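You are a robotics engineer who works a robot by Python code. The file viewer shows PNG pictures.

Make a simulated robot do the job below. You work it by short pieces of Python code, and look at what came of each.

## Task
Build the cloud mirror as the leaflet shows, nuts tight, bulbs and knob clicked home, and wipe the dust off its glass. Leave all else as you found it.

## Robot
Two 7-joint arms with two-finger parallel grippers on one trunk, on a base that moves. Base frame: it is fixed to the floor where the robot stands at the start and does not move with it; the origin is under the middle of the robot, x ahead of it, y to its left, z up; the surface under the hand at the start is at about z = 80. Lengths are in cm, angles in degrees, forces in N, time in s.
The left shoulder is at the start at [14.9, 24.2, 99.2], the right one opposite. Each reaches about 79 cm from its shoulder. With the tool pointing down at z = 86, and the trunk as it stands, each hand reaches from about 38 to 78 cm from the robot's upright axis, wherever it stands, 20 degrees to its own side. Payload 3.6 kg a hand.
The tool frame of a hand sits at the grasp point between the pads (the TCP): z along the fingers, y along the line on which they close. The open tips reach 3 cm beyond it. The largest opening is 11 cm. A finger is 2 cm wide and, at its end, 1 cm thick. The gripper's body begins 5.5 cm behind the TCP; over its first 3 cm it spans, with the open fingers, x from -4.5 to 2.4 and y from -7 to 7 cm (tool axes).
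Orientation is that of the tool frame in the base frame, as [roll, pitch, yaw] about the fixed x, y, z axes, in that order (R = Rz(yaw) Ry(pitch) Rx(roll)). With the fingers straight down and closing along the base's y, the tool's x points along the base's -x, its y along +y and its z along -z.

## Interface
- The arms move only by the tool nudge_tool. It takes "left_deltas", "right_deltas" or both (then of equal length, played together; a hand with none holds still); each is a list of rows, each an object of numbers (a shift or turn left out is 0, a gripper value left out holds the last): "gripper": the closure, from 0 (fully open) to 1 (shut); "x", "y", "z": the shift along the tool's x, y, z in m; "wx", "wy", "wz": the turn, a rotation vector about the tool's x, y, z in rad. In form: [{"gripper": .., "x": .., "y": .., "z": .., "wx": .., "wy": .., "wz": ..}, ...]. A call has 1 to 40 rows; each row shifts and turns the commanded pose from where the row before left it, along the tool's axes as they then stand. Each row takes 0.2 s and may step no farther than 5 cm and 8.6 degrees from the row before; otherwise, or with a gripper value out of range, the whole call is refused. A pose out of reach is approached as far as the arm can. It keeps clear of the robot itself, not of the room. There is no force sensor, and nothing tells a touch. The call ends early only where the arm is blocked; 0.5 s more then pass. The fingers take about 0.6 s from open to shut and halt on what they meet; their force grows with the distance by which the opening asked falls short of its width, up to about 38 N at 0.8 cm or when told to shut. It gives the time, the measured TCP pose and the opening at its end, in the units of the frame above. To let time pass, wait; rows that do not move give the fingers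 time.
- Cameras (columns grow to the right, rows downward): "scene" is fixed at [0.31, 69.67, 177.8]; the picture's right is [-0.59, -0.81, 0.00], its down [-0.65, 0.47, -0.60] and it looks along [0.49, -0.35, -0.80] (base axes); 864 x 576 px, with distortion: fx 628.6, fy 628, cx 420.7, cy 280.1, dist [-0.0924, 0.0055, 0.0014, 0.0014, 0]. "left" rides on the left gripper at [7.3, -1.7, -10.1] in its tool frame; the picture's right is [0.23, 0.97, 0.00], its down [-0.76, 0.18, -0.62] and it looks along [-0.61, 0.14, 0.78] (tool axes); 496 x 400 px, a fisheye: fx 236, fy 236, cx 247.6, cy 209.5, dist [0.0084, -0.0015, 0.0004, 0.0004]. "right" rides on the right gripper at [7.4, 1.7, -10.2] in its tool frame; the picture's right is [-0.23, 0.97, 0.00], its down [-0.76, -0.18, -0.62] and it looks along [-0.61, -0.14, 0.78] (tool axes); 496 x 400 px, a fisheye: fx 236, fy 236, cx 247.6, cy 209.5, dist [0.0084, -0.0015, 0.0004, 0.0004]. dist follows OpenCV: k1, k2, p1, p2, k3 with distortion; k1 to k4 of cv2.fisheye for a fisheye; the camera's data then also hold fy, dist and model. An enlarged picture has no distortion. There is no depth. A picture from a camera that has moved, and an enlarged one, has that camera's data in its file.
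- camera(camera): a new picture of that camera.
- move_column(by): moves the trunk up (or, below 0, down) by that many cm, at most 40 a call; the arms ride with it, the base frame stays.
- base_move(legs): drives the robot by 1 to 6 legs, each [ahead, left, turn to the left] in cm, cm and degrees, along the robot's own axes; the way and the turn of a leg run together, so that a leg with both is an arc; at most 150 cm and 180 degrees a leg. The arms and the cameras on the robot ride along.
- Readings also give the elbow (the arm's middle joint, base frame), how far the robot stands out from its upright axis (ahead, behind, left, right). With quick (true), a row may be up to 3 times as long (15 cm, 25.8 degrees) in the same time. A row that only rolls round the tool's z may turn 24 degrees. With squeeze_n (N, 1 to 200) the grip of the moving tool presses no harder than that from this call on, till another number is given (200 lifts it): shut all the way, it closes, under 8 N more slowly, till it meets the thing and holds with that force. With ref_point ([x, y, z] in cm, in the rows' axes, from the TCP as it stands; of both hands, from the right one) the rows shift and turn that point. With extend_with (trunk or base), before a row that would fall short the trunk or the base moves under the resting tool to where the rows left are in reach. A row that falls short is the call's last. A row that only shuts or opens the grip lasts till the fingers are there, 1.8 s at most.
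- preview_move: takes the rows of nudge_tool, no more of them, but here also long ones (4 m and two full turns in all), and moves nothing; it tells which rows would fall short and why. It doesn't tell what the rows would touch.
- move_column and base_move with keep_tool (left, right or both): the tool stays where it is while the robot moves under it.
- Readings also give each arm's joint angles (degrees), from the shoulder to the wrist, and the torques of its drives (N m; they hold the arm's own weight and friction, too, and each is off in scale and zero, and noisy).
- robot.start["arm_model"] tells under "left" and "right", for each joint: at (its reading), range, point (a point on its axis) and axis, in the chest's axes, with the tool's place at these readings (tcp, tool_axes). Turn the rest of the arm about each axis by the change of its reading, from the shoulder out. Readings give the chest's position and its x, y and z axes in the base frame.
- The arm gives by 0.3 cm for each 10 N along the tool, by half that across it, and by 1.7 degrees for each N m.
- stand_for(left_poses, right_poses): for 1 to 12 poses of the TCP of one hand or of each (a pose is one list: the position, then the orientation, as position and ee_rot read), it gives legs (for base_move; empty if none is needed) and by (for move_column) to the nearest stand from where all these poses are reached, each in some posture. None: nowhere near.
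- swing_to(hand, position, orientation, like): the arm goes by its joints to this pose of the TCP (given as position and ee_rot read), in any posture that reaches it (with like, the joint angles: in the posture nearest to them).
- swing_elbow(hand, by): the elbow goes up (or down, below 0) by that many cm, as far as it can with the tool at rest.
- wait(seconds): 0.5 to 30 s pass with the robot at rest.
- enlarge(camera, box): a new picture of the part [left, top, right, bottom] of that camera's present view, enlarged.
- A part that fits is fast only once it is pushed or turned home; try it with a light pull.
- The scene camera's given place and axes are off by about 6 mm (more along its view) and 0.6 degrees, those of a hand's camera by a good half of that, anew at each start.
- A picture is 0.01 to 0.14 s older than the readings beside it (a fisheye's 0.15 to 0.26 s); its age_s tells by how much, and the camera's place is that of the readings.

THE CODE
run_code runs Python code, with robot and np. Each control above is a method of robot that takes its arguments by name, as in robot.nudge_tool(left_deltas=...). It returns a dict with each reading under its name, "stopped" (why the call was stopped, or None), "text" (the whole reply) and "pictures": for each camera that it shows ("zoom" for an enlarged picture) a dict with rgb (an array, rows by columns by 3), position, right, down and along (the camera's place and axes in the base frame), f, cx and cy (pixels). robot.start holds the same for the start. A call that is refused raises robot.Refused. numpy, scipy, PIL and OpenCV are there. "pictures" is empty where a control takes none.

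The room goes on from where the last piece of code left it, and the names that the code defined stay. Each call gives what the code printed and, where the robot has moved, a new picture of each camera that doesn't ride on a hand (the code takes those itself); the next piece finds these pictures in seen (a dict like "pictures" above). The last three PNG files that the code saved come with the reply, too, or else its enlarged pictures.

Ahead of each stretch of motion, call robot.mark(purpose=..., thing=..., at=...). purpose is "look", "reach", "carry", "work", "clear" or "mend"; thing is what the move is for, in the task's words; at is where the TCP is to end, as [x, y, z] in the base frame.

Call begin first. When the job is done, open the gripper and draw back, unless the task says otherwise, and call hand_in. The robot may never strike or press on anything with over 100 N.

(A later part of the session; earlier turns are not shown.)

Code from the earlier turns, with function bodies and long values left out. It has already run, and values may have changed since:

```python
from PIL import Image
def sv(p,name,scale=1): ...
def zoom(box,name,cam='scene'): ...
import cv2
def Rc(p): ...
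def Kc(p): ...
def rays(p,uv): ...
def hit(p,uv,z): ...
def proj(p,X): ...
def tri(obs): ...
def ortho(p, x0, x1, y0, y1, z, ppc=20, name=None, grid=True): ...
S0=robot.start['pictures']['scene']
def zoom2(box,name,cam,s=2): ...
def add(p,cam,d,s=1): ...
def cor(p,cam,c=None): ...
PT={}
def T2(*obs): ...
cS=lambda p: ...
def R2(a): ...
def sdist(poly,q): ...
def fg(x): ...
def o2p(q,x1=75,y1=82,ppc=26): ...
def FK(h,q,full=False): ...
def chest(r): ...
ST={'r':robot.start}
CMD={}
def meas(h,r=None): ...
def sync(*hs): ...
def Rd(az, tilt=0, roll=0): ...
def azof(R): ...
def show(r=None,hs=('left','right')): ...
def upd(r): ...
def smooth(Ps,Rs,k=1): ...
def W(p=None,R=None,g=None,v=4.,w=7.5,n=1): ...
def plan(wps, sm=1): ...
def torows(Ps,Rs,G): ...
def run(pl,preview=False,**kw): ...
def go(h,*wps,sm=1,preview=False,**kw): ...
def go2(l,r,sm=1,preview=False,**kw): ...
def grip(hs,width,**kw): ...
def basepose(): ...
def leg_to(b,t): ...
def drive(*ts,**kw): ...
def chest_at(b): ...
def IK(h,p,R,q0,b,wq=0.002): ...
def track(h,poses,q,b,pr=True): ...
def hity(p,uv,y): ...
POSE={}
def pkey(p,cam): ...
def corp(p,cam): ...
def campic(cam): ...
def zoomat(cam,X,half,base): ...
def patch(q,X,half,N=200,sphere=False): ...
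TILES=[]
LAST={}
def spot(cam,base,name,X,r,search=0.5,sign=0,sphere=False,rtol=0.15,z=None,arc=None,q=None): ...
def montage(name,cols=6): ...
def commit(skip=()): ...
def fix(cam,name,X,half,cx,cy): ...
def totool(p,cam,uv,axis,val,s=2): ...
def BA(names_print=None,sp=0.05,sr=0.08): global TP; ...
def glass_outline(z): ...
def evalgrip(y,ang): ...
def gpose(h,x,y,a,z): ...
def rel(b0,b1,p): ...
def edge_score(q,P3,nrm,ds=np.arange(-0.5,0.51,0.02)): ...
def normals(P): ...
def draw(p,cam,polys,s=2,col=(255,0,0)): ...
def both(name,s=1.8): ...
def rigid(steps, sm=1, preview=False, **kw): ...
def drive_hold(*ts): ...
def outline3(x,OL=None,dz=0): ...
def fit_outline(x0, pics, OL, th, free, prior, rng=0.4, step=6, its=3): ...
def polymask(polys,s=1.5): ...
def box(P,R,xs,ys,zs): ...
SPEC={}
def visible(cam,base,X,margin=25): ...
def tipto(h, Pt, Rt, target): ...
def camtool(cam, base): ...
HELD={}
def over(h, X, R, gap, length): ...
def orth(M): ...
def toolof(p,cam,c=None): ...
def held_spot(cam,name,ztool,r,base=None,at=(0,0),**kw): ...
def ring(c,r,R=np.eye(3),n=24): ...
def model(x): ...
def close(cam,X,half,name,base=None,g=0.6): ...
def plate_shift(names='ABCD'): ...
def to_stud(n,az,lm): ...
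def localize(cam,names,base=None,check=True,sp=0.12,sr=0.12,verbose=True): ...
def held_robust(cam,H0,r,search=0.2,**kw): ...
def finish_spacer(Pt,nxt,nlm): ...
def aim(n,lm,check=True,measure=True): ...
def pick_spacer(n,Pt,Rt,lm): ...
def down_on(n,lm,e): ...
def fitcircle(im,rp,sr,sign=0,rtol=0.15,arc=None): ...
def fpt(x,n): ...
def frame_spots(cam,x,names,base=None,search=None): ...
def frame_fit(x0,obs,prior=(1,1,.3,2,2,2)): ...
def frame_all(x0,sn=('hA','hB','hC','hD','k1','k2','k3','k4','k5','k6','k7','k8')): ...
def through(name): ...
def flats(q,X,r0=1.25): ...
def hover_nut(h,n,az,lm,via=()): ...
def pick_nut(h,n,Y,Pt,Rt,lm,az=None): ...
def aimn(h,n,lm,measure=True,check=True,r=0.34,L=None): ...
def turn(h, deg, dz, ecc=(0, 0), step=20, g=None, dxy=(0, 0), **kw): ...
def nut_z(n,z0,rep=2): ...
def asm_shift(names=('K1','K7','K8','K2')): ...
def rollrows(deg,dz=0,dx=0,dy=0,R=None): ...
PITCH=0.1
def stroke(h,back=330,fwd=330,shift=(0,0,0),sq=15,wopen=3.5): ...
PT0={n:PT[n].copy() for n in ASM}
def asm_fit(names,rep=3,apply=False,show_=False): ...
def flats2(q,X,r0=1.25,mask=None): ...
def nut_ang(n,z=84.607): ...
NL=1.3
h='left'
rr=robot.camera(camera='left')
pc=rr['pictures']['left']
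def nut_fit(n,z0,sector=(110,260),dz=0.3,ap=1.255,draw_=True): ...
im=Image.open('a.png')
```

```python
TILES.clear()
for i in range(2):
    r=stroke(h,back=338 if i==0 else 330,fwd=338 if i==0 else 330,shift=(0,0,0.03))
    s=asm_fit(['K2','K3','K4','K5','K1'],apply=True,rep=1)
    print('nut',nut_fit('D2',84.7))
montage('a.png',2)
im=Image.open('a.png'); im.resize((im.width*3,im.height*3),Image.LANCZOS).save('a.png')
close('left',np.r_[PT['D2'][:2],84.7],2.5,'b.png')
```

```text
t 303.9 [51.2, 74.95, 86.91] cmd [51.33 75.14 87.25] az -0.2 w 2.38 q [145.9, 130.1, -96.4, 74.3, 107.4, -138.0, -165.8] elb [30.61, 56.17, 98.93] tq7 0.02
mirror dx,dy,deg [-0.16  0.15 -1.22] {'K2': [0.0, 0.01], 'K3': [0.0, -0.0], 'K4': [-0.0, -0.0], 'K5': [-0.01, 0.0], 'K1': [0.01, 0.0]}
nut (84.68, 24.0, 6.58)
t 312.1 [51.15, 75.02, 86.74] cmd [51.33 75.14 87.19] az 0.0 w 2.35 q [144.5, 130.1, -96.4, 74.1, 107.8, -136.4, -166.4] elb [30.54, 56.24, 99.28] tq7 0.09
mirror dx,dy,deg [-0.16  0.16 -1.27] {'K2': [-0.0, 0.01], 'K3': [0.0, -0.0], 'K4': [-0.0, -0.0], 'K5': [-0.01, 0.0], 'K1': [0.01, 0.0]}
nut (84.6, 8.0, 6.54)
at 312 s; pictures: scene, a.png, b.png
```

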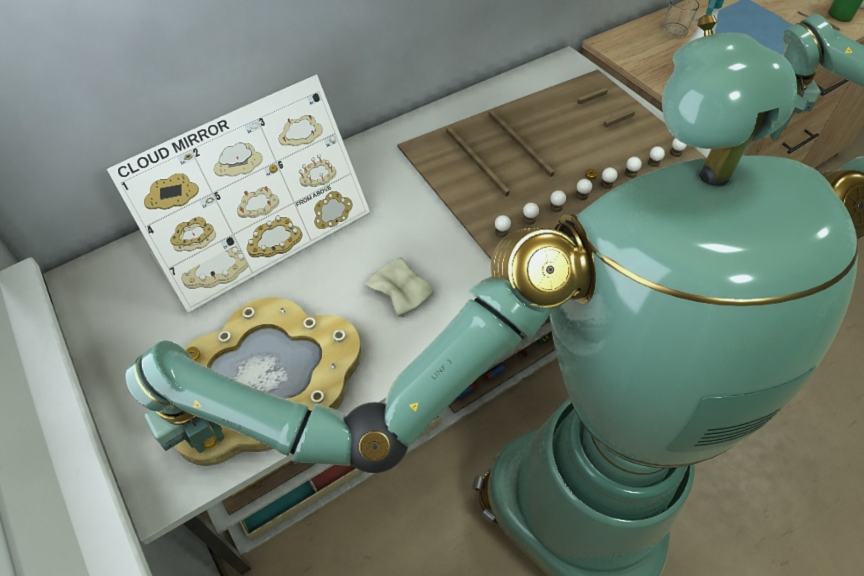

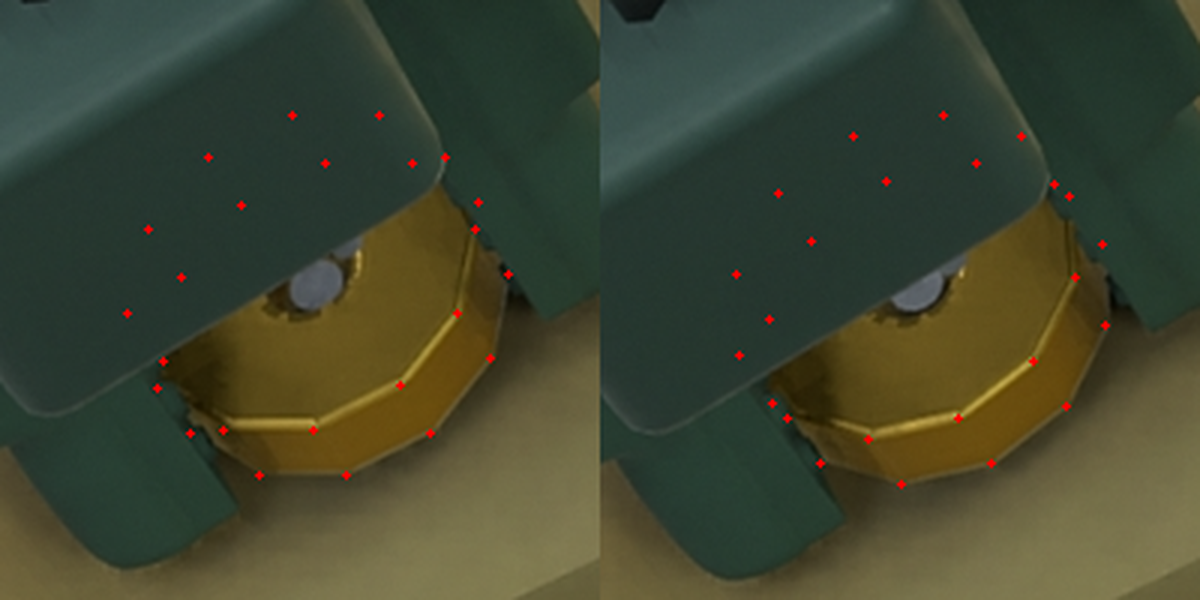

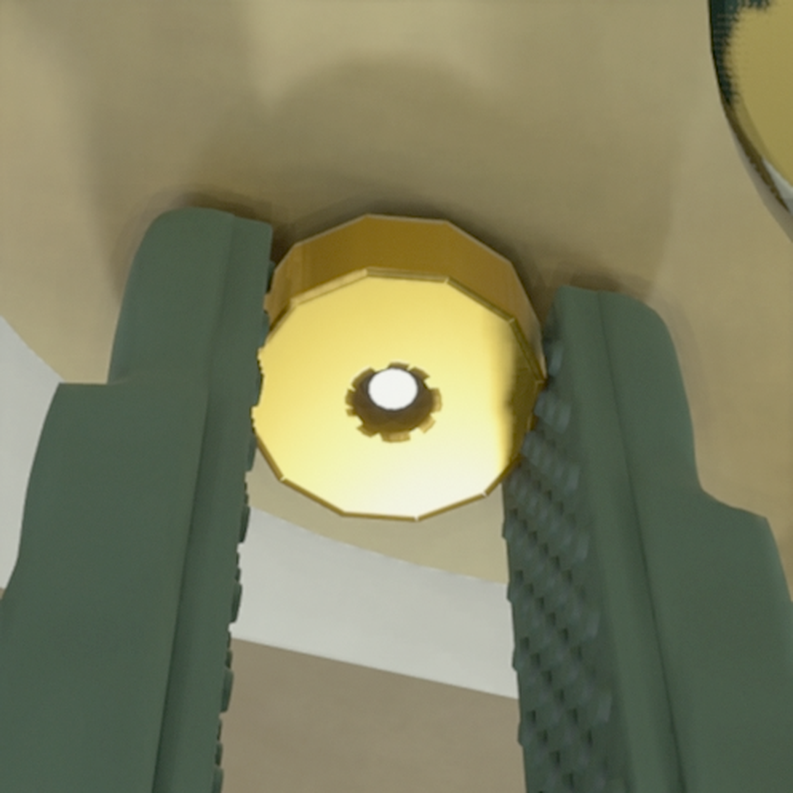

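```python
def nut_in_tool(h,zt):
    base=campic(h); P,R=toolof(base,h); X=P+R@np.array([0,0,zt])
    Y=spot(h,base,'n',X,0.345,rtol=.04,search=.35); LAST.pop((h,'n')); TILES.pop()
    q=corp(zoomat(h,Y,1.7,base),h); f=flats2(q,Y,mask=lambda N:np.abs(N@R[:2,0])>0.5)
    return (R.T@(Y-P)).round(2).tolist(), round(((f[1]-azof(R)+15)%30)-15,1), f[2]
def finish(h,names,n=5,step=50):
    s0=asm_fit(names,apply=True,rep=1); sg=-1 if h=='left' else 1
    for i in range(n):
        r=turn(h,step,PITCH*step/360,step=17)
        tq=r[h+'_joint torques'][6]; ni=nut_in_tool(h,2.25)
        s=asm_fit(names,apply=True,rep=1)
        print(i,'az %.1f'%azof(meas(h)[1]),'J7',r[h+'_joint angles'][6],'w',r[h+'_grip_width'],'tq7',tq,'nut',ni)
        if abs(s[2]-s0[2])>1.0 or abs(tq)>0.3 or abs(ni[1])>7: break
print(nut_in_tool(h,2.25))
r=stroke(h,back=245,fwd=0,shift=(0,0,0.03),sq=200)
print(nut_in_tool(h,2.25))
finish(h,['K2','K3','K4','K5','K1'],n=4)
close('left',np.r_[PT['D2'][:2],84.6],2.5,'b.png')
```

```text
([-0.03, 0.01, 2.25], np.float64(8.0), 1.225)
t 315.9 [51.09, 75.02, 86.85] cmd [51.33 75.14 87.22] az -115.0 w 2.49 q [107.3, 126.3, -100.8, 74.0, 119.6, -99.5, 65.6] elb [28.2, 58.15, 109.55] tq7 0.02
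([-0.17, 0.05, 2.25], np.float64(7.6), 1.225)
mirror dx,dy,deg [-0.16  0.15 -1.26] {'K2': [-0.01, 0.01], 'K3': [-0.0, 0.0], 'K4': [-0.0, -0.0], 'K5': [-0.0, 0.0], 'K1': [0.02, -0.01]}
mirror dx,dy,deg [-0.16  0.16 -1.28] {'K2': [0.0, 0.01], 'K3': [-0.0, 0.0], 'K4': [-0.0, -0.01], 'K5': [-0.01, -0.0], 'K1': [0.01, -0.0]}
0 az -165.3 J7 18.3 w 2.49 tq7 0.0 nut ([-0.18, 0.06, 2.25], np.float64(1.2), 1.17)
mirror dx,dy,deg [-0.16  0.16 -1.29] {'K2': [0.0, 0.01], 'K3': [0.0, -0.0], 'K4': [-0.0, -0.01], 'K5': [-0.01, -0.0], 'K1': [0.0, 0.0]}
1 az 145.0 J7 -28.3 w 2.49 tq7 -0.03 nut ([-0.13, 0.03, 2.25], np.float64(2.6), 1.21)
mirror dx,dy,deg [-0.15  0.16 -1.32] {'K2': [0.0, 0.0], 'K3': [0.0, -0.0], 'K4': [0.0, -0.01], 'K5': [-0.01, 0.0], 'K1': [0.0, 0.0]}
2 az 95.1 J7 -76.1 w 2.33 tq7 -0.22 nut ([-0.15, 0.04, 2.25], np.float64(-9.7), 1.215)
at 319 s; pictures: scene, b.png
```

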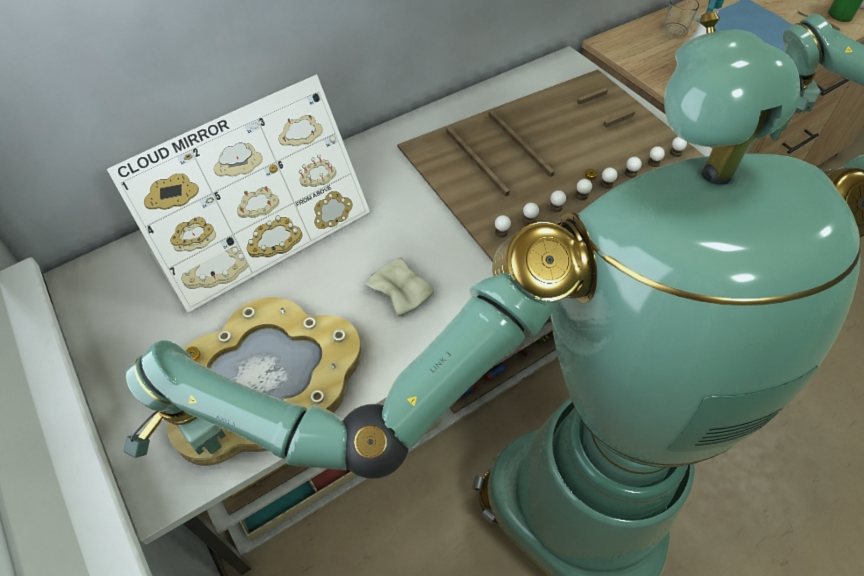

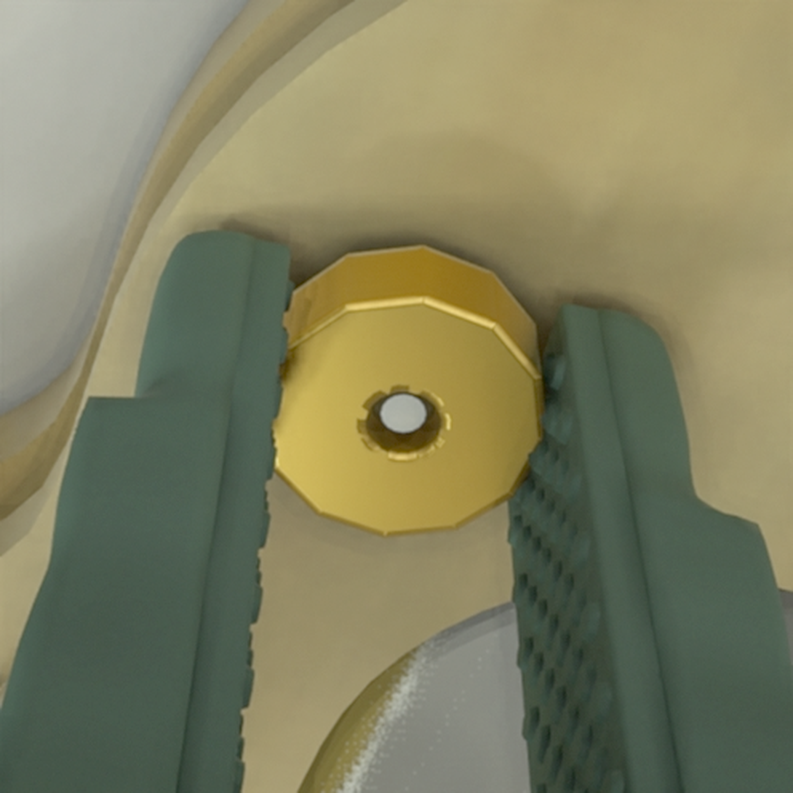

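```python
def slowcheck(h,steps=(12,12)):
    for d in steps:
        r=turn(h,d,0,step=3); ni=nut_in_tool(h,2.25); az=azof(meas(h)[1])
        print('az %.1f'%az,'w',r[h+'_grip_width'],'tq7',r[h+'_joint torques'][6],'nut',ni,'world phase %.1f'%((az+ni[1])%30))
slowcheck(h)
s=asm_fit(['K2','K3','K4','K5','K1'],apply=True,rep=1)
close('left',np.r_[PT['D2'][:2],84.6],2.5,'b.png')
```

```text
az 83.7 w 2.32 tq7 -0.47 nut ([-0.16, -0.06, 2.25], np.float64(-6.6), 1.255) world phase 17.1
az 72.0 w 2.34 tq7 -0.68 nut ([-0.09, 0.02, 2.25], np.float64(-5.7), 1.24) world phase 6.3
mirror dx,dy,deg [-0.15  0.16 -1.32] {'K2': [0.0, 0.01], 'K3': [0.0, -0.0], 'K4': [-0.0, -0.01], 'K5': [-0.01, 0.0], 'K1': [0.0, 0.0]}
at 322 s; pictures: scene, b.png
```

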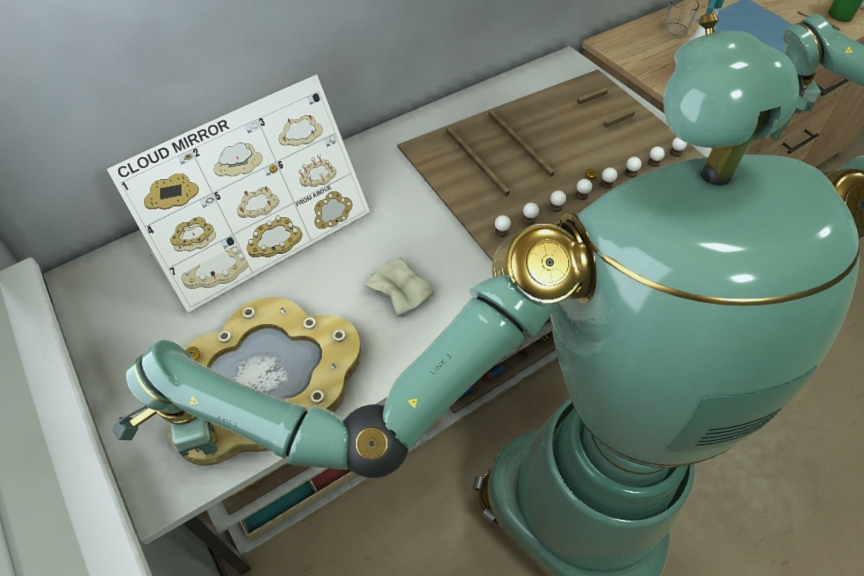

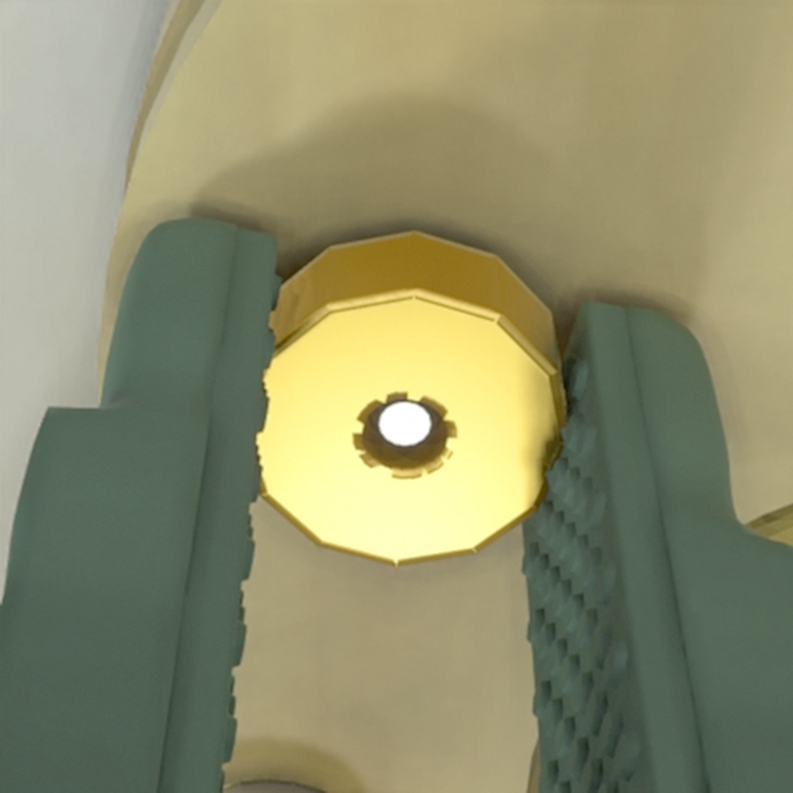

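```python
for i in range(3):
    slowcheck(h,(9,))
    s=asm_fit(['K2','K3','K4','K5','K1'],apply=True,rep=1)
    if abs(ST['r'][h+'_grip_width']-2.33)>0.09 or s[2]<-2.3: break
close('left',np.r_[PT['D2'][:2],84.6],2.5,'b.png')
```

```text
az 62.8 w 2.42 tq7 -0.56 nut ([-0.22, 0.04, 2.25], np.float64(0.4), 1.17) world phase 3.2
mirror dx,dy,deg [-0.15  0.16 -1.33] {'K2': [0.0, 0.0], 'K3': [0.0, -0.0], 'K4': [0.0, -0.01], 'K5': [-0.01, 0.0], 'K1': [0.0, -0.0]}
az 53.9 w 2.46 tq7 -0.44 nut ([-0.15, 0.02, 2.25], np.float64(9.2), 1.215) world phase 3.1
mirror dx,dy,deg [-0.15  0.16 -1.33] {'K2': [0.0, 0.0], 'K3': [0.0, -0.0], 'K4': [0.0, -0.01], 'K5': [-0.01, 0.0], 'K1': [0.0, 0.0]}
at 324 s; pictures: scene, b.png
```

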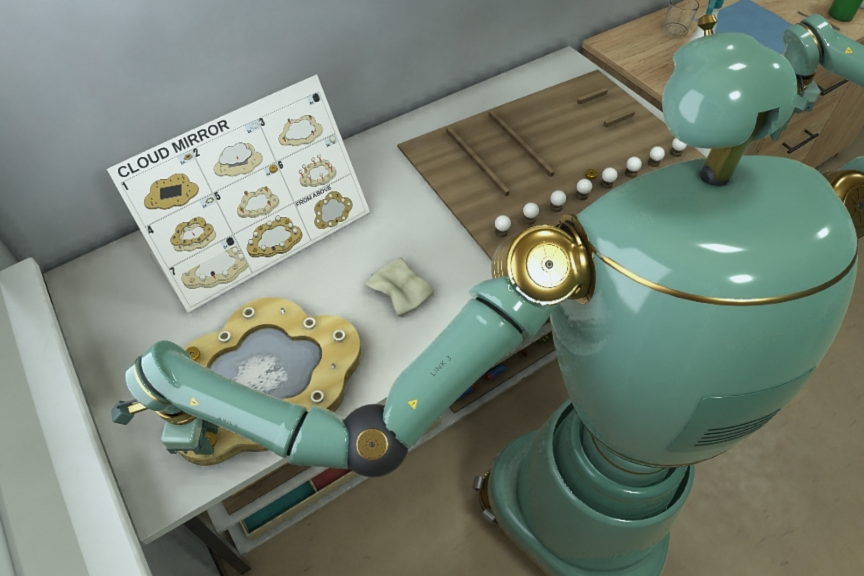

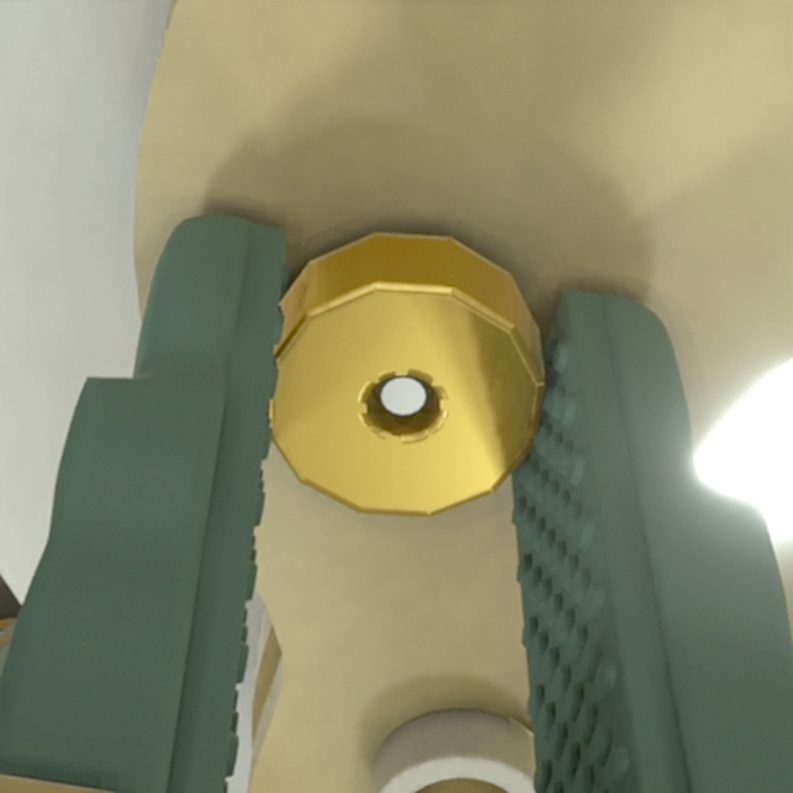

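```python
r=ST['r']; print(r['stands out'], r['right_elbow'], r['right_joint angles'], r['chest position'])
b=basepose(); SR=np.array([14.8,28.,23.])
q0=np.array(r['left_joint angles'])
for tgt,az in [([60.6,26.5,100],100),([62,32,102],90),([63,24,102],100),([61,20,104],110)]:
    q=q0.copy()
    pts=[(np.array([51.3,75,93])+(np.array(tgt)-[51.3,75,93])*k+np.array([4,0,0])*np.sin(np.pi*k),Rd(54+(az-54)*k)) for k in np.linspace(0,1,7)]
    q=track('left',pts,q,b,pr=False); q,e,P=IK('left',pts[-1][0],pts[-1][1],q,b)
    print(tgt,q.round(0),'e %.2f'%e,'elbow',P[3].round(0),'-> SR hand',rel(b,SR,np.array(tgt,float)).round(1),'elbow',rel(b,SR,P[3]).round(1))
```

```text
[44.8, 32.1, 85.4, 61.5] [9.63, -48.47, 115.47] [146.9, 80.6, -122.4, 123.2, -118.1, 118.7, -163.3] [22.21, 5.58, 111.74]
[60.6, 26.5, 100] [ 101.   82.  -70.  134.  149. -129.   42.] e 0.00 elbow [ 51.  53. 112.] -> SR hand [34.7 73.3] elbow [ 9.3 85.4]
[62, 32, 102] [  93.   90.  -59.  129.  154. -135.   23.] e 0.00 elbow [ 47.  55. 112.] -> SR hand [31.8 78.2] elbow [ 4.9 84.3]
[63, 24, 102] [ 107.   74.  -75.  128.  152. -132.   46.] e 0.00 elbow [ 54.  50. 113.] -> SR hand [38.1 73.2] elbow [13.3 85.7]
[61, 20, 104] [ 113.   67.  -76.  129.  157. -133.   66.] e 0.00 elbow [ 57.  47. 115.] -> SR hand [39.5 68.9] elbow [17.3 85.5]
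at 324 s; pictures: none, as the robot has not moved
```

```python
q=q0.copy(); tgt=np.array([58,76.5,99.]); Rk=Rd(100)
q=track('left',[([51.3,75,92],Rd(60)),(tgt,Rk)],q,b)
for k in np.linspace(0,1,6):
    bb=b+(SR-b)*k; q,e,P=IK('left',tgt,Rk,q,bb); print(bb.round(1),'e %.2f'%e,q.round(0),'elbow',P[3].round(0))
qr=np.array(r['right_joint angles']); Pr,Rr_=meas('right'); p1=np.r_[rel(b,SR,Pr),Pr[2]]; az1=azof(Rr_)+SR[2]-b[2]; print(p1,az1)
print('n4 -> A')
path=[(p1,az1),([60,-10,96],170),([52,-23,93],160),([48.4,-28.2,91],159),([48.4,-28.2,84.3],159),([48.4,-28.2,92],159),([57,-12,93],180),([63,9,93],205),([60,30,93],230),([53,47,92],245),([51.1,51.8,87],250)]
qr2=track('right',[(p,Rd(a)) for p,a in path],qr,SR)
```

```text
left [51.3 75.  92. ] az60 err 0.00 [ 126.  127.  -90.   75.  119. -132. -104.] elb [ 29.  58. 105.] j5 [ 35.  65. 106.]
left [58.  76.5 99. ] az100 err 0.00 [ 111.  110.  -77.   57.  125. -135.  -64.] elb [ 37.  58. 111.] j5 [ 42.  66. 113.]
[ 14.6   8.2 -21.6] e 0.00 [ 110.  110.  -76.   57.  126. -134.  -65.] elbow [ 37.  58. 111.]
[ 14.7  12.2 -12.7] e 0.00 [ 106.  104.  -79.   74.  132. -130.  -51.] elbow [ 32.  65. 112.]
[14.7 16.1 -3.8] e 0.00 [ 105.   92.  -80.   83.  134. -128.  -39.] elbow [ 30.  71. 112.]
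[14.7 20.1  5.2] e 0.00 [ 105.   77.  -81.   87.  135. -127.  -30.] elbow [ 30.  76. 112.]
[14.8 24.  14.1] e 0.00 [ 106.   60.  -83.   86.  135. -125.  -24.] elbow [ 30.  79. 113.]
[14.8 28.  23. ] e 0.00 [ 107.   43.  -84.   81.  134. -123.  -21.] elbow [ 30.  82. 113.]
[ 65.9    8.73 100.03] 187.2
n4 -> A
right [ 65.9    8.73 100.03] az-173 err 0.00 [ 145.   81. -120.  123. -119.  119. -163.] elb [ 51. -16. 115.] j5 [ 57.  -9. 117.]
right [ 60. -10.  96.] az170 err 0.01 [  68.  123.  -63.  123. -104.   92. -171.] elb [ 33. -20. 121.] j5 [ 43. -18. 119.]
right [ 52. -23.  93.] az160 err 2.64 [  54.  140.  -82.  119.  -90.   60. -171.] elb [ 29. -16. 128.] j5 [ 36. -19. 123.]
right [ 48.4 -28.2  91. ] az159 err 4.14 [  52.  141.  -91.  116.  -90.   49. -171.] elb [ 28. -16. 128.] j5 [ 35. -20. 123.]
right [ 48.4 -28.2  84.3] az159 err 2.77 [  55.  132. -100.  111.  -90.   42. -171.] elb [ 31. -18. 125.] j5 [ 37. -22. 118.]
right [ 48.4 -28.2  92. ] az159 err 4.38 [  52.  142.  -90.  117.  -90.   50. -171.] elb [ 28. -16. 129.] j5 [ 35. -20. 123.]
right [ 57. -12.  93.] az180 err 1.43 [  43.  134.  -64.  129.  -90.   59. -171.] elb [ 34. -16. 129.] j5 [ 42. -16. 124.]
right [63.  9. 93.] az-155 err 0.00 [  -2.  133.   -6.  132.  -83.   55. -160.] elb [ 50.  -8. 131.] j5 [ 56.  -3. 125.]
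right [60. 30. 93.] az-130 err 0.00 [ -42.  146.   50.  124.  -93.   71. -152.] elb [ 60.   4. 126.] j5 [ 62.  13. 122.]
right [53. 47. 92.] az-115 err 10.01 [ -65.  146.   77.  124. -107.   72. -153.] elb [ 64.   6. 117.] j5 [ 63.  16. 115.]
right [51.1 51.8 87. ] az-110 err 14.89 [ -65.  146.   69.  125. -108.   56. -152.] elb [ 64.   6. 116.] j5 [ 63.  16. 114.]
at 324 s; pictures: none, as the robot has not moved
```

```python
path=[(p1,az1),([60,-10,96],145),([52,-23,93],112),([48.4,-28.2,91],99),([48.4,-28.2,84.3],99),([48.4,-28.2,92],99),([57,-12,93],135),([63,9,93],175),([60,30,93],215),([53,47,92],245),([51.1,51.8,87],250)]
qr2=track('right',[(p,Rd(a)) for p,a in path],qr,SR)
print('A -> n2 -> B')
path=[([51.1,51.8,87],300),([51.1,51.8,92],300)]
q=qr2.copy(); q[6]=100
path=[([51.1,51.8,92],-10),([60,30,93],10),([63,9,93],40),([60.5,-14,93],8),([59.64,-19.3,84.3],9)]
track('right',[(p,Rd(a)) for p,a in path],q,SR)
q=qr2.copy()
track('right',[([66.3,53.3,87],Rd(a)) for a in (230,240,250)],q,SR);
print({n:PT[n] for n in ['n2','b4','b5','A2','B2']})
```

```text
right [ 65.9    8.73 100.03] az-173 err 0.00 [ 145.   81. -120.  123. -119.  119. -163.] elb [ 51. -16. 115.] j5 [ 57.  -9. 117.]
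right [ 60. -10.  96.] az145 err 0.00 [ 120.  117.  -93.  123. -138.  132. -164.] elb [ 34. -21. 108.] j5 [ 44. -19. 110.]
right [ 52. -23.  93.] az112 err 0.00 [ 116.  136.  -91.  113. -140.  126. -158.] elb [ 24. -20. 107.] j5 [ 33. -23. 108.]
right [ 48.4 -28.2  91. ] az99 err 0.00 [ 114.  141.  -92.  105. -139.  121. -154.] elb [ 21. -19. 107.] j5 [ 30. -24. 107.]
right [ 48.4 -28.2  84.3] az99 err 0.00 [ 119.  142. -104.  103. -139.  109. -149.] elb [ 21. -18. 104.] j5 [ 29. -23. 103.]
right [ 48.4 -28.2  92. ] az99 err 0.00 [ 109.  141.  -90.  105. -132.  116. -151.] elb [ 21. -19. 109.] j5 [ 29. -24. 109.]
right [ 57. -12.  93.] az135 err 0.00 [ 108.  125.  -91.  126. -129.  115. -149.] elb [ 30. -21. 110.] j5 [ 39. -20. 111.]
right [63.  9. 93.] az175 err 0.00 [ 106.   86.  -92.  132. -125.  111. -142.] elb [ 50. -17. 112.] j5 [ 56.  -9. 112.]
right [60. 30. 93.] az-145 err 0.00 [ 105.   44.  -92.  124. -123.  108. -147.] elb [ 63.   1. 112.] j5 [ 64.  11. 112.]
right [53. 47. 92.] az-115 err 0.00 [ 106.   10.  -94.  103. -120.  103. -162.] elb [ 63.  20. 113.] j5 [ 61.  29. 113.]
right [51.1 51.8 87. ] az-110 err 0.00 [ 102.   -1.  -99.   92. -120.   97. -164.] elb [ 61.  25. 111.] j5 [ 59.  34. 109.]
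A -> n2 -> B
right [51.1 51.8 92. ] az-10 err 0.00 [ 108.   -0.  -96.   93. -116.  101.   94.] elb [ 61.  25. 114.] j5 [ 59.  34. 113.]
right [60. 30. 93.] az10 err 0.00 [ 115.   43. -103.  124. -115.   98.   62.] elb [ 63.   1. 116.] j5 [ 64.  11. 115.]
right [63.  9. 93.] az40 err 0.00 [ 118.   86. -105.  132. -124.  109.   -7.] elb [ 50. -17. 112.] j5 [ 56.  -9. 112.]
right [ 60.5 -14.   93. ] az8 err 0.00 [ 108.  119.  -91.  117. -129.  115.  -25.] elb [ 33. -21. 110.] j5 [ 42. -21. 111.]
right [ 59.64 -19.3   84.3 ] az9 err 0.00 [ 111.  122. -109.  107. -127.   97.  -29.] elb [ 31. -21. 108.] j5 [ 41. -23. 106.]
right [66.3 53.3 87. ] az-130 err 0.29 [ 112.   -4. -119.   61.  -91.   82. -171.] elb [ 60.  26. 115.] j5 [ 63.  35. 113.]
right [66.3 53.3 87. ] az-120 err 1.94 [ 115.   -3. -121.   69.  -90.   75. -171.] elb [ 60.  25. 116.] j5 [ 63.  34. 114.]
right [66.3 53.3 87. ] az-110 err 3.58 [ 118.   -2. -124.   75.  -90.   68. -171.] elb [ 60.  25. 118.] j5 [ 63.  34. 115.]
{'n2': array([ 59.64, -19.31,  81.98]), 'b4': array([ 56.54, -13.53,  83.58]), 'b5': array([ 55.79, -20.49,  83.59]), 'A2': array([51.06, 51.89, 84.42]), 'B2': array([66.23, 53.35, 84.42])}
at 324 s; pictures: none, as the robot has not moved
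```

```python
robot.mark(purpose='clear',thing='nut on the near left stud',at=[59,76,99])
r=go('left',W(g=4.6,n=2),W(CMD['left'][0]+[0,0,3.5],v=2),W([59,76,99],Rd(90)),squeeze_n=15); show(r,['left'])
robot.mark(purpose='reach',thing='third nut',at=[48.4,-28.2,84.3])
r=drive(tuple(SR),keep_tool='left'); show(r); print(r['stands out'])
```

```text
t 326.9 stopped None base [14.65, 8.21, -21.6]
  left [58.85 76.04 98.64] az 89.7 z [-0.007, 0.0, -1.0] w 4.59 q [117.1, 109.3, -80.3, 57.1, 123.8, -136.4, -72.3] elb [37.09, 58.28, 110.08] tq [2.25, -5.21, 4.77, 3.07, 0.25, -0.22, 0.0]
t 333.7 stopped None base [15.28, 28.12, 22.3]
  left [59.07 75.46 98.43] az 89.8 z [-0.004, -0.005, -1.0] w 4.59 q [108.4, 41.9, -88.2, 80.6, 134.0, -119.0, -33.2] elb [30.62, 80.9, 114.36] tq [17.47, -1.62, 6.39, 0.67, 0.28, -0.29, 0.02]
  right [66.09  8.19 99.97] az -173.1 z [-0.005, -0.006, -1.0] w 3.76 q [146.5, 80.5, -122.6, 123.2, -118.0, 118.1, -163.0] elb [51.02, -16.42, 115.57] tq [7.29, -7.83, 6.24, -1.16, -0.04, 0.09, 0.01]
[64.9, 30.5, 49.5, 61.5]
at 334 s; pictures: scene
```

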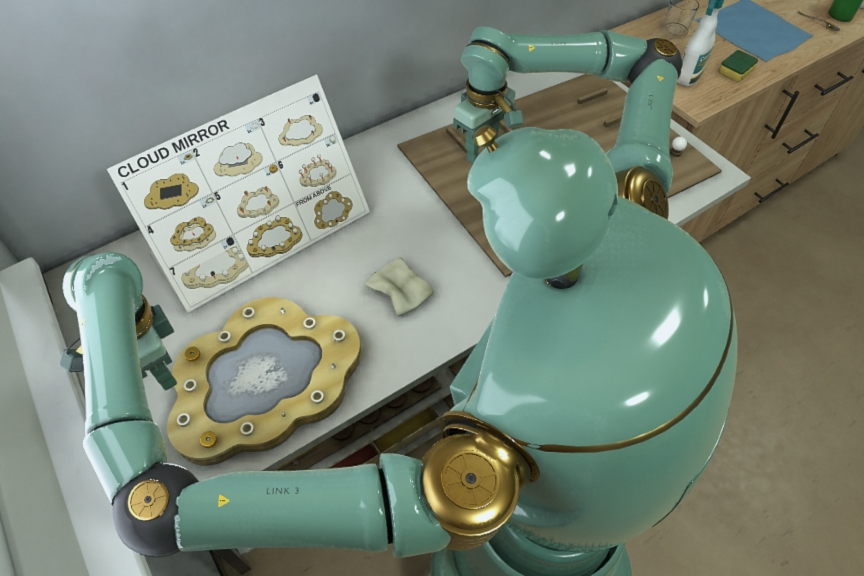

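```python
TILES.clear()
s=asm_fit(['K1','K2','K3','K4','K5','K6','K7','K8','PIN'],apply=True,rep=1)
print('C',nut_z('C2',84.6),nut_fit('C2',84.6),'D',nut_z('D2',84.6),nut_fit('D2',84.6))
for n in ('A2','B2'): print(n,np.median([spot('scene',S0,n,PT[n],**SPEC[n]) for _ in range(3)],0)-PT[n])
LAST.clear(); TILES.clear()
h='right'; lm4=['b1','b2','b3','b4','b5','b6','b7','b8','n2']
via=[W([60,-10,96],Rd(143),g=3.8),W([52,-23,93],Rd(110))]
b_,Pt,Rt,Y=hover_nut(h,'n4',99,lm4,via)
montage('a.png',4); sv(b_,'b.png',1.5)
```

```text
mirror dx,dy,deg [-0.16  0.16 -1.32] {'K1': [0.0, 0.0], 'K2': [0.0, 0.01], 'K3': [0.0, 0.0], 'K4': [0.0, -0.01], 'K5': [-0.0, -0.0], 'K6': [-0.01, -0.0], 'K7': [0.01, 0.0], 'K8': [-0.02, -0.0], 'PIN': [0.0, -0.0]}
C [84.607, 0.004] (84.6, 19.0, 9.01) D [84.577, 0.025] (84.58, 4.0, 7.97)
A2 [ 0.06 -0.03  0.  ]
B2 [0.05 0.01 0.  ]
t 337.6 stopped None base [15.27, 28.11, 22.3]
  right [ 48.38 -28.19  87.11] az 98.9 z [-0.0, 0.002, -1.0] w 3.76 q [110.3, 141.6, -99.8, 105.8, -130.4, 105.3, -144.8] elb [21.04, -19.22, 107.83] tq [-5.4, -2.05, 7.4, 0.97, -0.07, 0.04, -0.01]
right true TCP [ 48.49 -28.16  87.28] reading-true [-0.11 -0.03 -0.17] cmd-true [-0.09 -0.06 -0.1 ] z [0.003, 0.002, -1.0] {'b5': 0.01, 'b6': 0.02, 'n2': 0.02}
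n4 [ 48.48 -28.19  81.98] [0.08 0.03 0.  ]
flats (np.float32(4.737796), np.float64(9.0), np.float64(1.23))
at 338 s; pictures: scene, a.png, b.png
```

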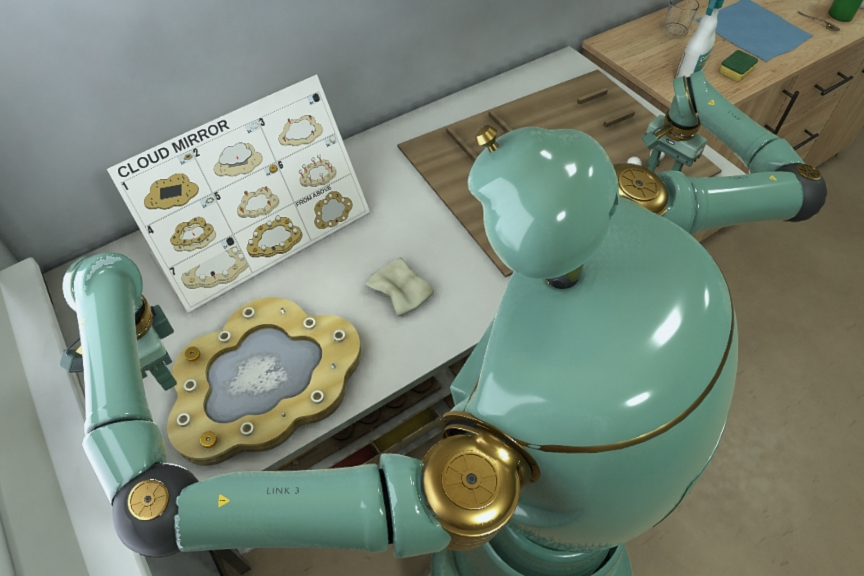

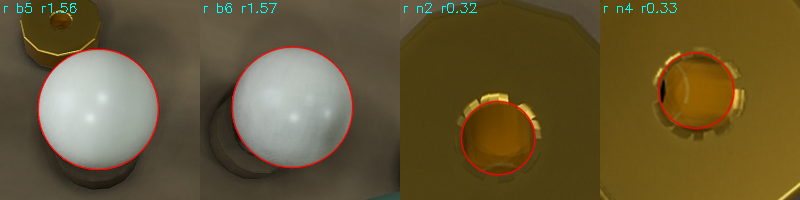

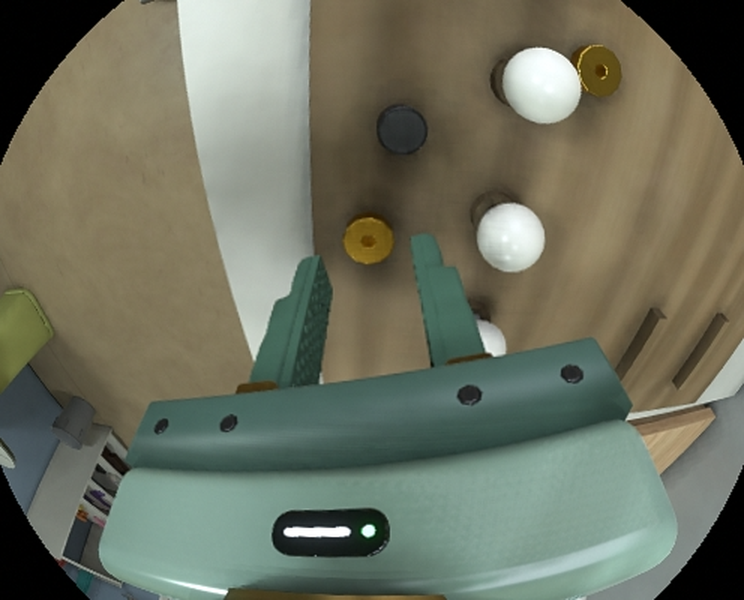

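```python
for n,d in (('A2',[0.055,-0.025,0]),('B2',[0.05,0.01,0])): PT0[n]=PT0[n]+d; PT[n]=PT[n]+d
TILES.clear(); pick_nut(h,'n4',Y,Pt,Rt,lm4,az=99)
P=CMD[h][0]; RA=Rd(248); tgt=over(h,PT['A2'],RA,1.2,NL)
if 2.25<ST['r']['right_grip_width']<2.6:
    path=[(P+[0,0,2.5],99),(P+[0.3,1,7.5],100),([57,-12,93],135),([63,9,93],175),([60,30,93],213),(tgt+[1,-2,3],243),(tgt+[0,0,1.2],248),(tgt,248)]
    robot.mark(purpose='carry',thing='third nut',at=[float(v) for v in tgt.round(1)])
    r=go(h,*[W(p,Rd(a),v=v) for (p,a),v in zip(path,[1.2,3,4,4,4,3.5,2,1.2])]); show(r,[h])
    lmA=['K1','K2','K3','K4','K8','PIN','B2']
    b_,e,Pt,Rt=aimn(h,'A2',lmA); LAST.clear(); sv(b_,'b.png',1.5)
montage('a.png',5)
```

```text
right true TCP [ 48.44 -28.18  84.13] reading-true [-0.05  0.01 -0.04] cmd-true [-0.06 -0.07  0.05] z [-0.003, 0.002, -1.0] {'b5': 0.01, 'b6': 0.0, 'n2': 0.01}
w 2.44 held [-0.04  0.04  2.16] by place [-0.02  0.    2.16]
t 347.9 stopped None base [15.28, 28.11, 22.3]
  right [51.36 51.88 89.04] az -112.2 z [-0.003, 0.003, -1.0] w 2.44 q [100.5, -0.9, -94.2, 91.7, -124.5, 103.5, -165.0] elb [61.15, 24.27, 110.13] tq [14.09, -0.22, 7.32, 0.29, -0.07, 0.09, 0.06]
right true TCP [51.24 51.9  89.02] reading-true [ 0.12 -0.02  0.02] cmd-true [-0.1  -0.09  0.05] z [-0.001, 0.002, -1.0] {'K1': 0.02, 'K2': 0.01, 'K3': 0.01}
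held [-0.05 -0.01  2.16] to go [-0.14 -0.08 -1.15]
at 348 s; pictures: scene, b.png, a.png
```

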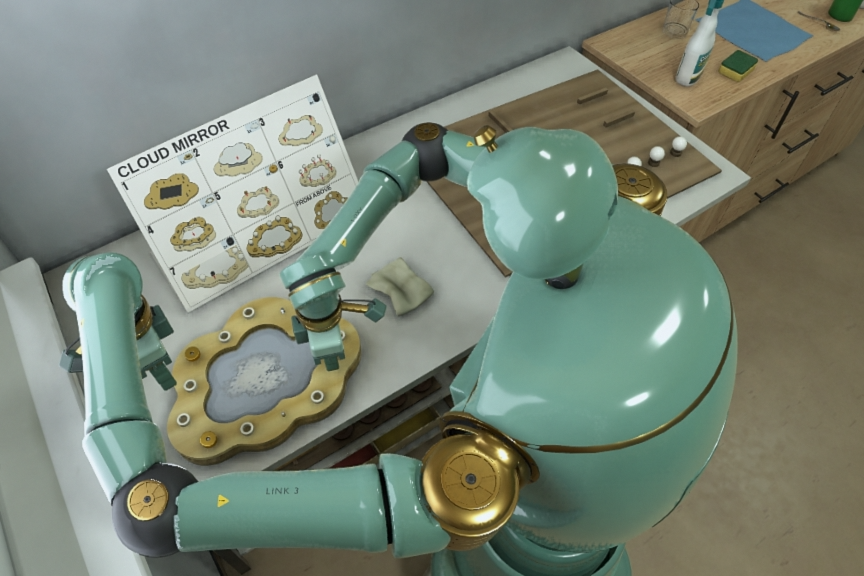

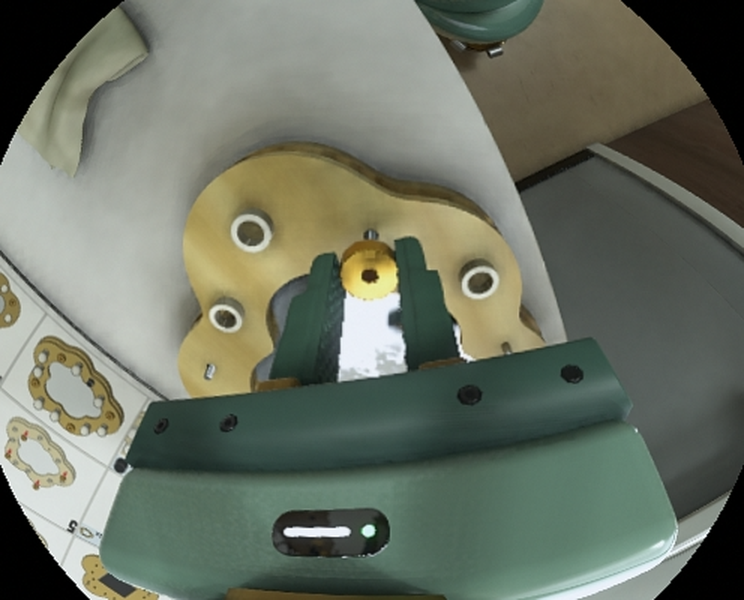

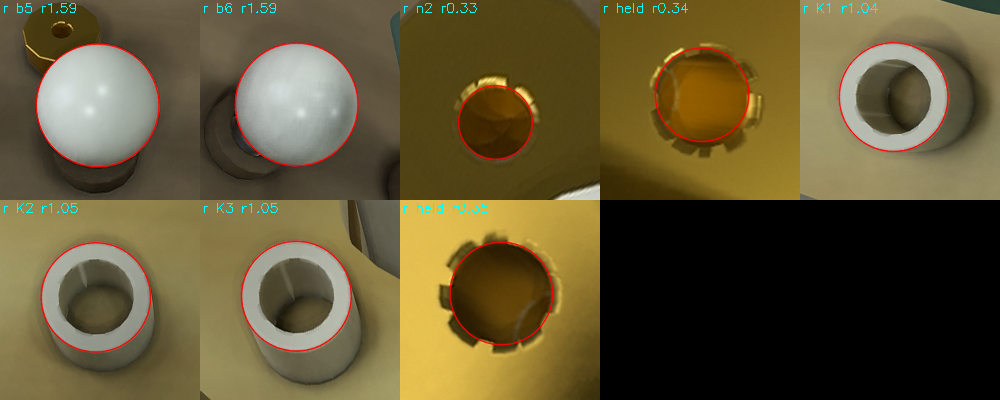

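```python
def nut_on(h,n,lm,e):
    r=go(h,W(CMD[h][0]+e*[.9,.9,1]+[0,0,0.25],v=0.4)); TILES.clear()
    b_,e,Pt,Rt=aimn(h,n,lm,measure=False); LAST.clear()
    if np.hypot(*e[:2])>0.16: return e
    p=CMD[h][0]+e*[.8,.8,1]
    r=go(h,W(p+[0,0,0.12],v=0.15),W(p-[0,0,0.68],v=0.25)); show(r,[h])
    b_,e,Pt,Rt=aimn(h,n,lm,measure=False); LAST.clear(); TILES.clear()
    close(h,np.r_[PT[n][:2],85],2.5,'a.png'); return e
HELD[h]=np.array([-0.04,0,2.16])
e=nut_on(h,'A2',lmA,e)
```

```text
right true TCP [51.12 51.76 88.22] reading-true [-0.11 -0.06 -0.02] cmd-true [-0.11 -0.02 -0.04] z [-0.001, 0.001, -1.0] {'K1': 0.01, 'K2': 0.0, 'K3': 0.01}
held [-0.04  0.    2.16] to go [-0.02  0.06 -0.34]
t 350.9 stopped None base [15.28, 28.11, 22.3]
  right [51.01 51.82 87.18] az -112.2 z [-0.003, 0.003, -1.0] w 2.43 q [98.6, -1.2, -95.7, 91.4, -125.6, 101.7, -163.9] elb [60.59, 24.56, 109.31] tq [13.18, -0.35, 7.06, 0.36, -0.09, 0.13, 0.05]
right true TCP [51.07 51.87 87.22] reading-true [-0.06 -0.05 -0.04] cmd-true [-0.08 -0.08 -0.06] z [-0.0, 0.002, -1.0] {'K1': 0.01, 'K2': 0.01, 'K3': 0.0}
held [-0.04  0.    2.16] to go [ 0.03 -0.05  0.66]
at 351 s; pictures: scene, a.png
```

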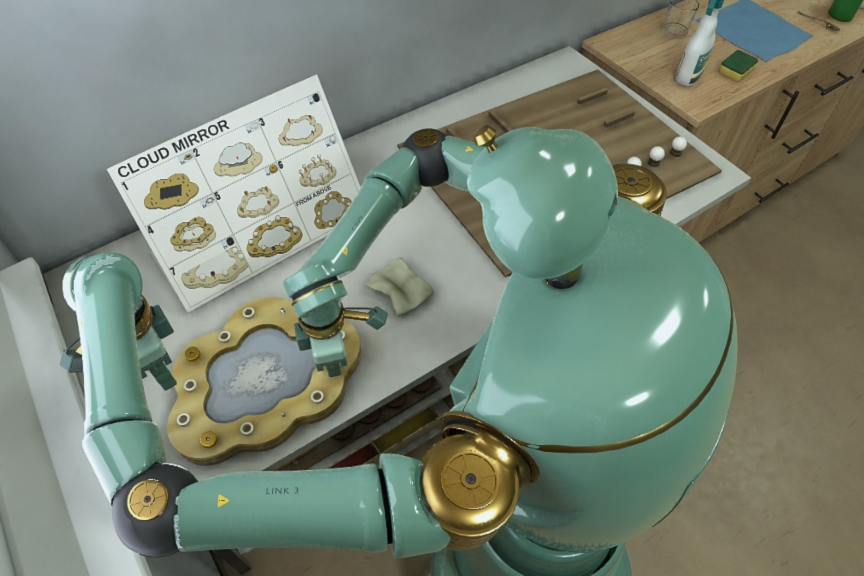

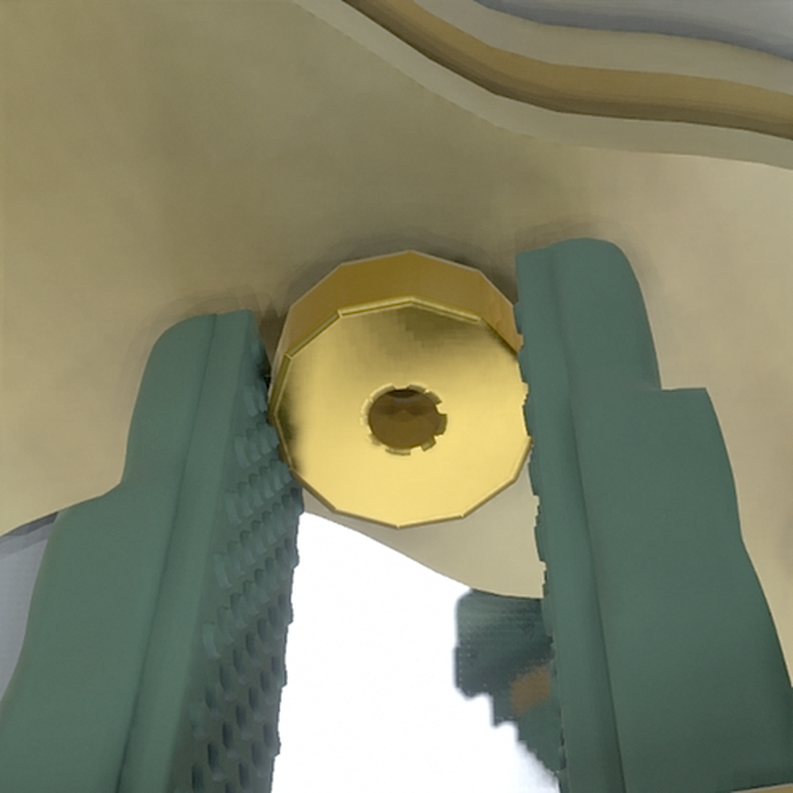

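```python
robot.mark(purpose='work',thing='nut on the near right stud',at=[51.1,51.9,86.9])
r=turn(h,330,0.17,ecc=(-0.04,0),step=23,dxy=(0.02,-0.03)); show(r,[h]); TILES.clear()
print('nut',nut_fit('A2',84.9),nut_z('A2',84.9))
r=stroke(h,shift=(0.02,0.02,0))
print('nut',nut_fit('A2',84.85),nut_z('A2',84.85),nut_in_tool(h,2.2))
s=asm_fit(['K5','K6','K7','K8','K4'],apply=True,rep=1)
montage('a.png',4); close(h,np.r_[PT['A2'][:2],84.8],2.5,'b.png')
```

```text
t 354.5 stopped None base [15.27, 28.11, 22.3]
  right [51.07 51.7  87.09] az -82.3 z [0.0, -0.002, -1.0] w 2.35 q [86.0, -1.4, -82.6, 91.3, -148.1, 121.2, 153.7] elb [59.43, 24.39, 103.0] tq [12.49, -4.04, 6.56, 1.47, -0.19, -0.2, 0.08]
nut (85.05, 3.0, 4.05) [85.193, 0.006]
t 362.7 [51.06, 51.78, 86.89] cmd [51.06 51.77 86.89] az -82.2 w 2.37 q [86.7, -1.2, -83.7, 91.4, -146.4, 119.5, 154.8] elb [59.39, 24.29, 103.43] tq7 0.07
nut (85.03, 20.0, 4.07) [85.199, 0.027] ([-0.19, -0.02, 2.2], np.float64(6.9), 1.23)
mirror dx,dy,deg [-0.14  0.14 -1.22] {'K5': [-0.0, 0.0], 'K6': [-0.01, -0.0], 'K7': [0.01, 0.0], 'K8': [-0.01, -0.0], 'K4': [0.01, -0.0]}
at 363 s; pictures: scene, a.png, b.png
```

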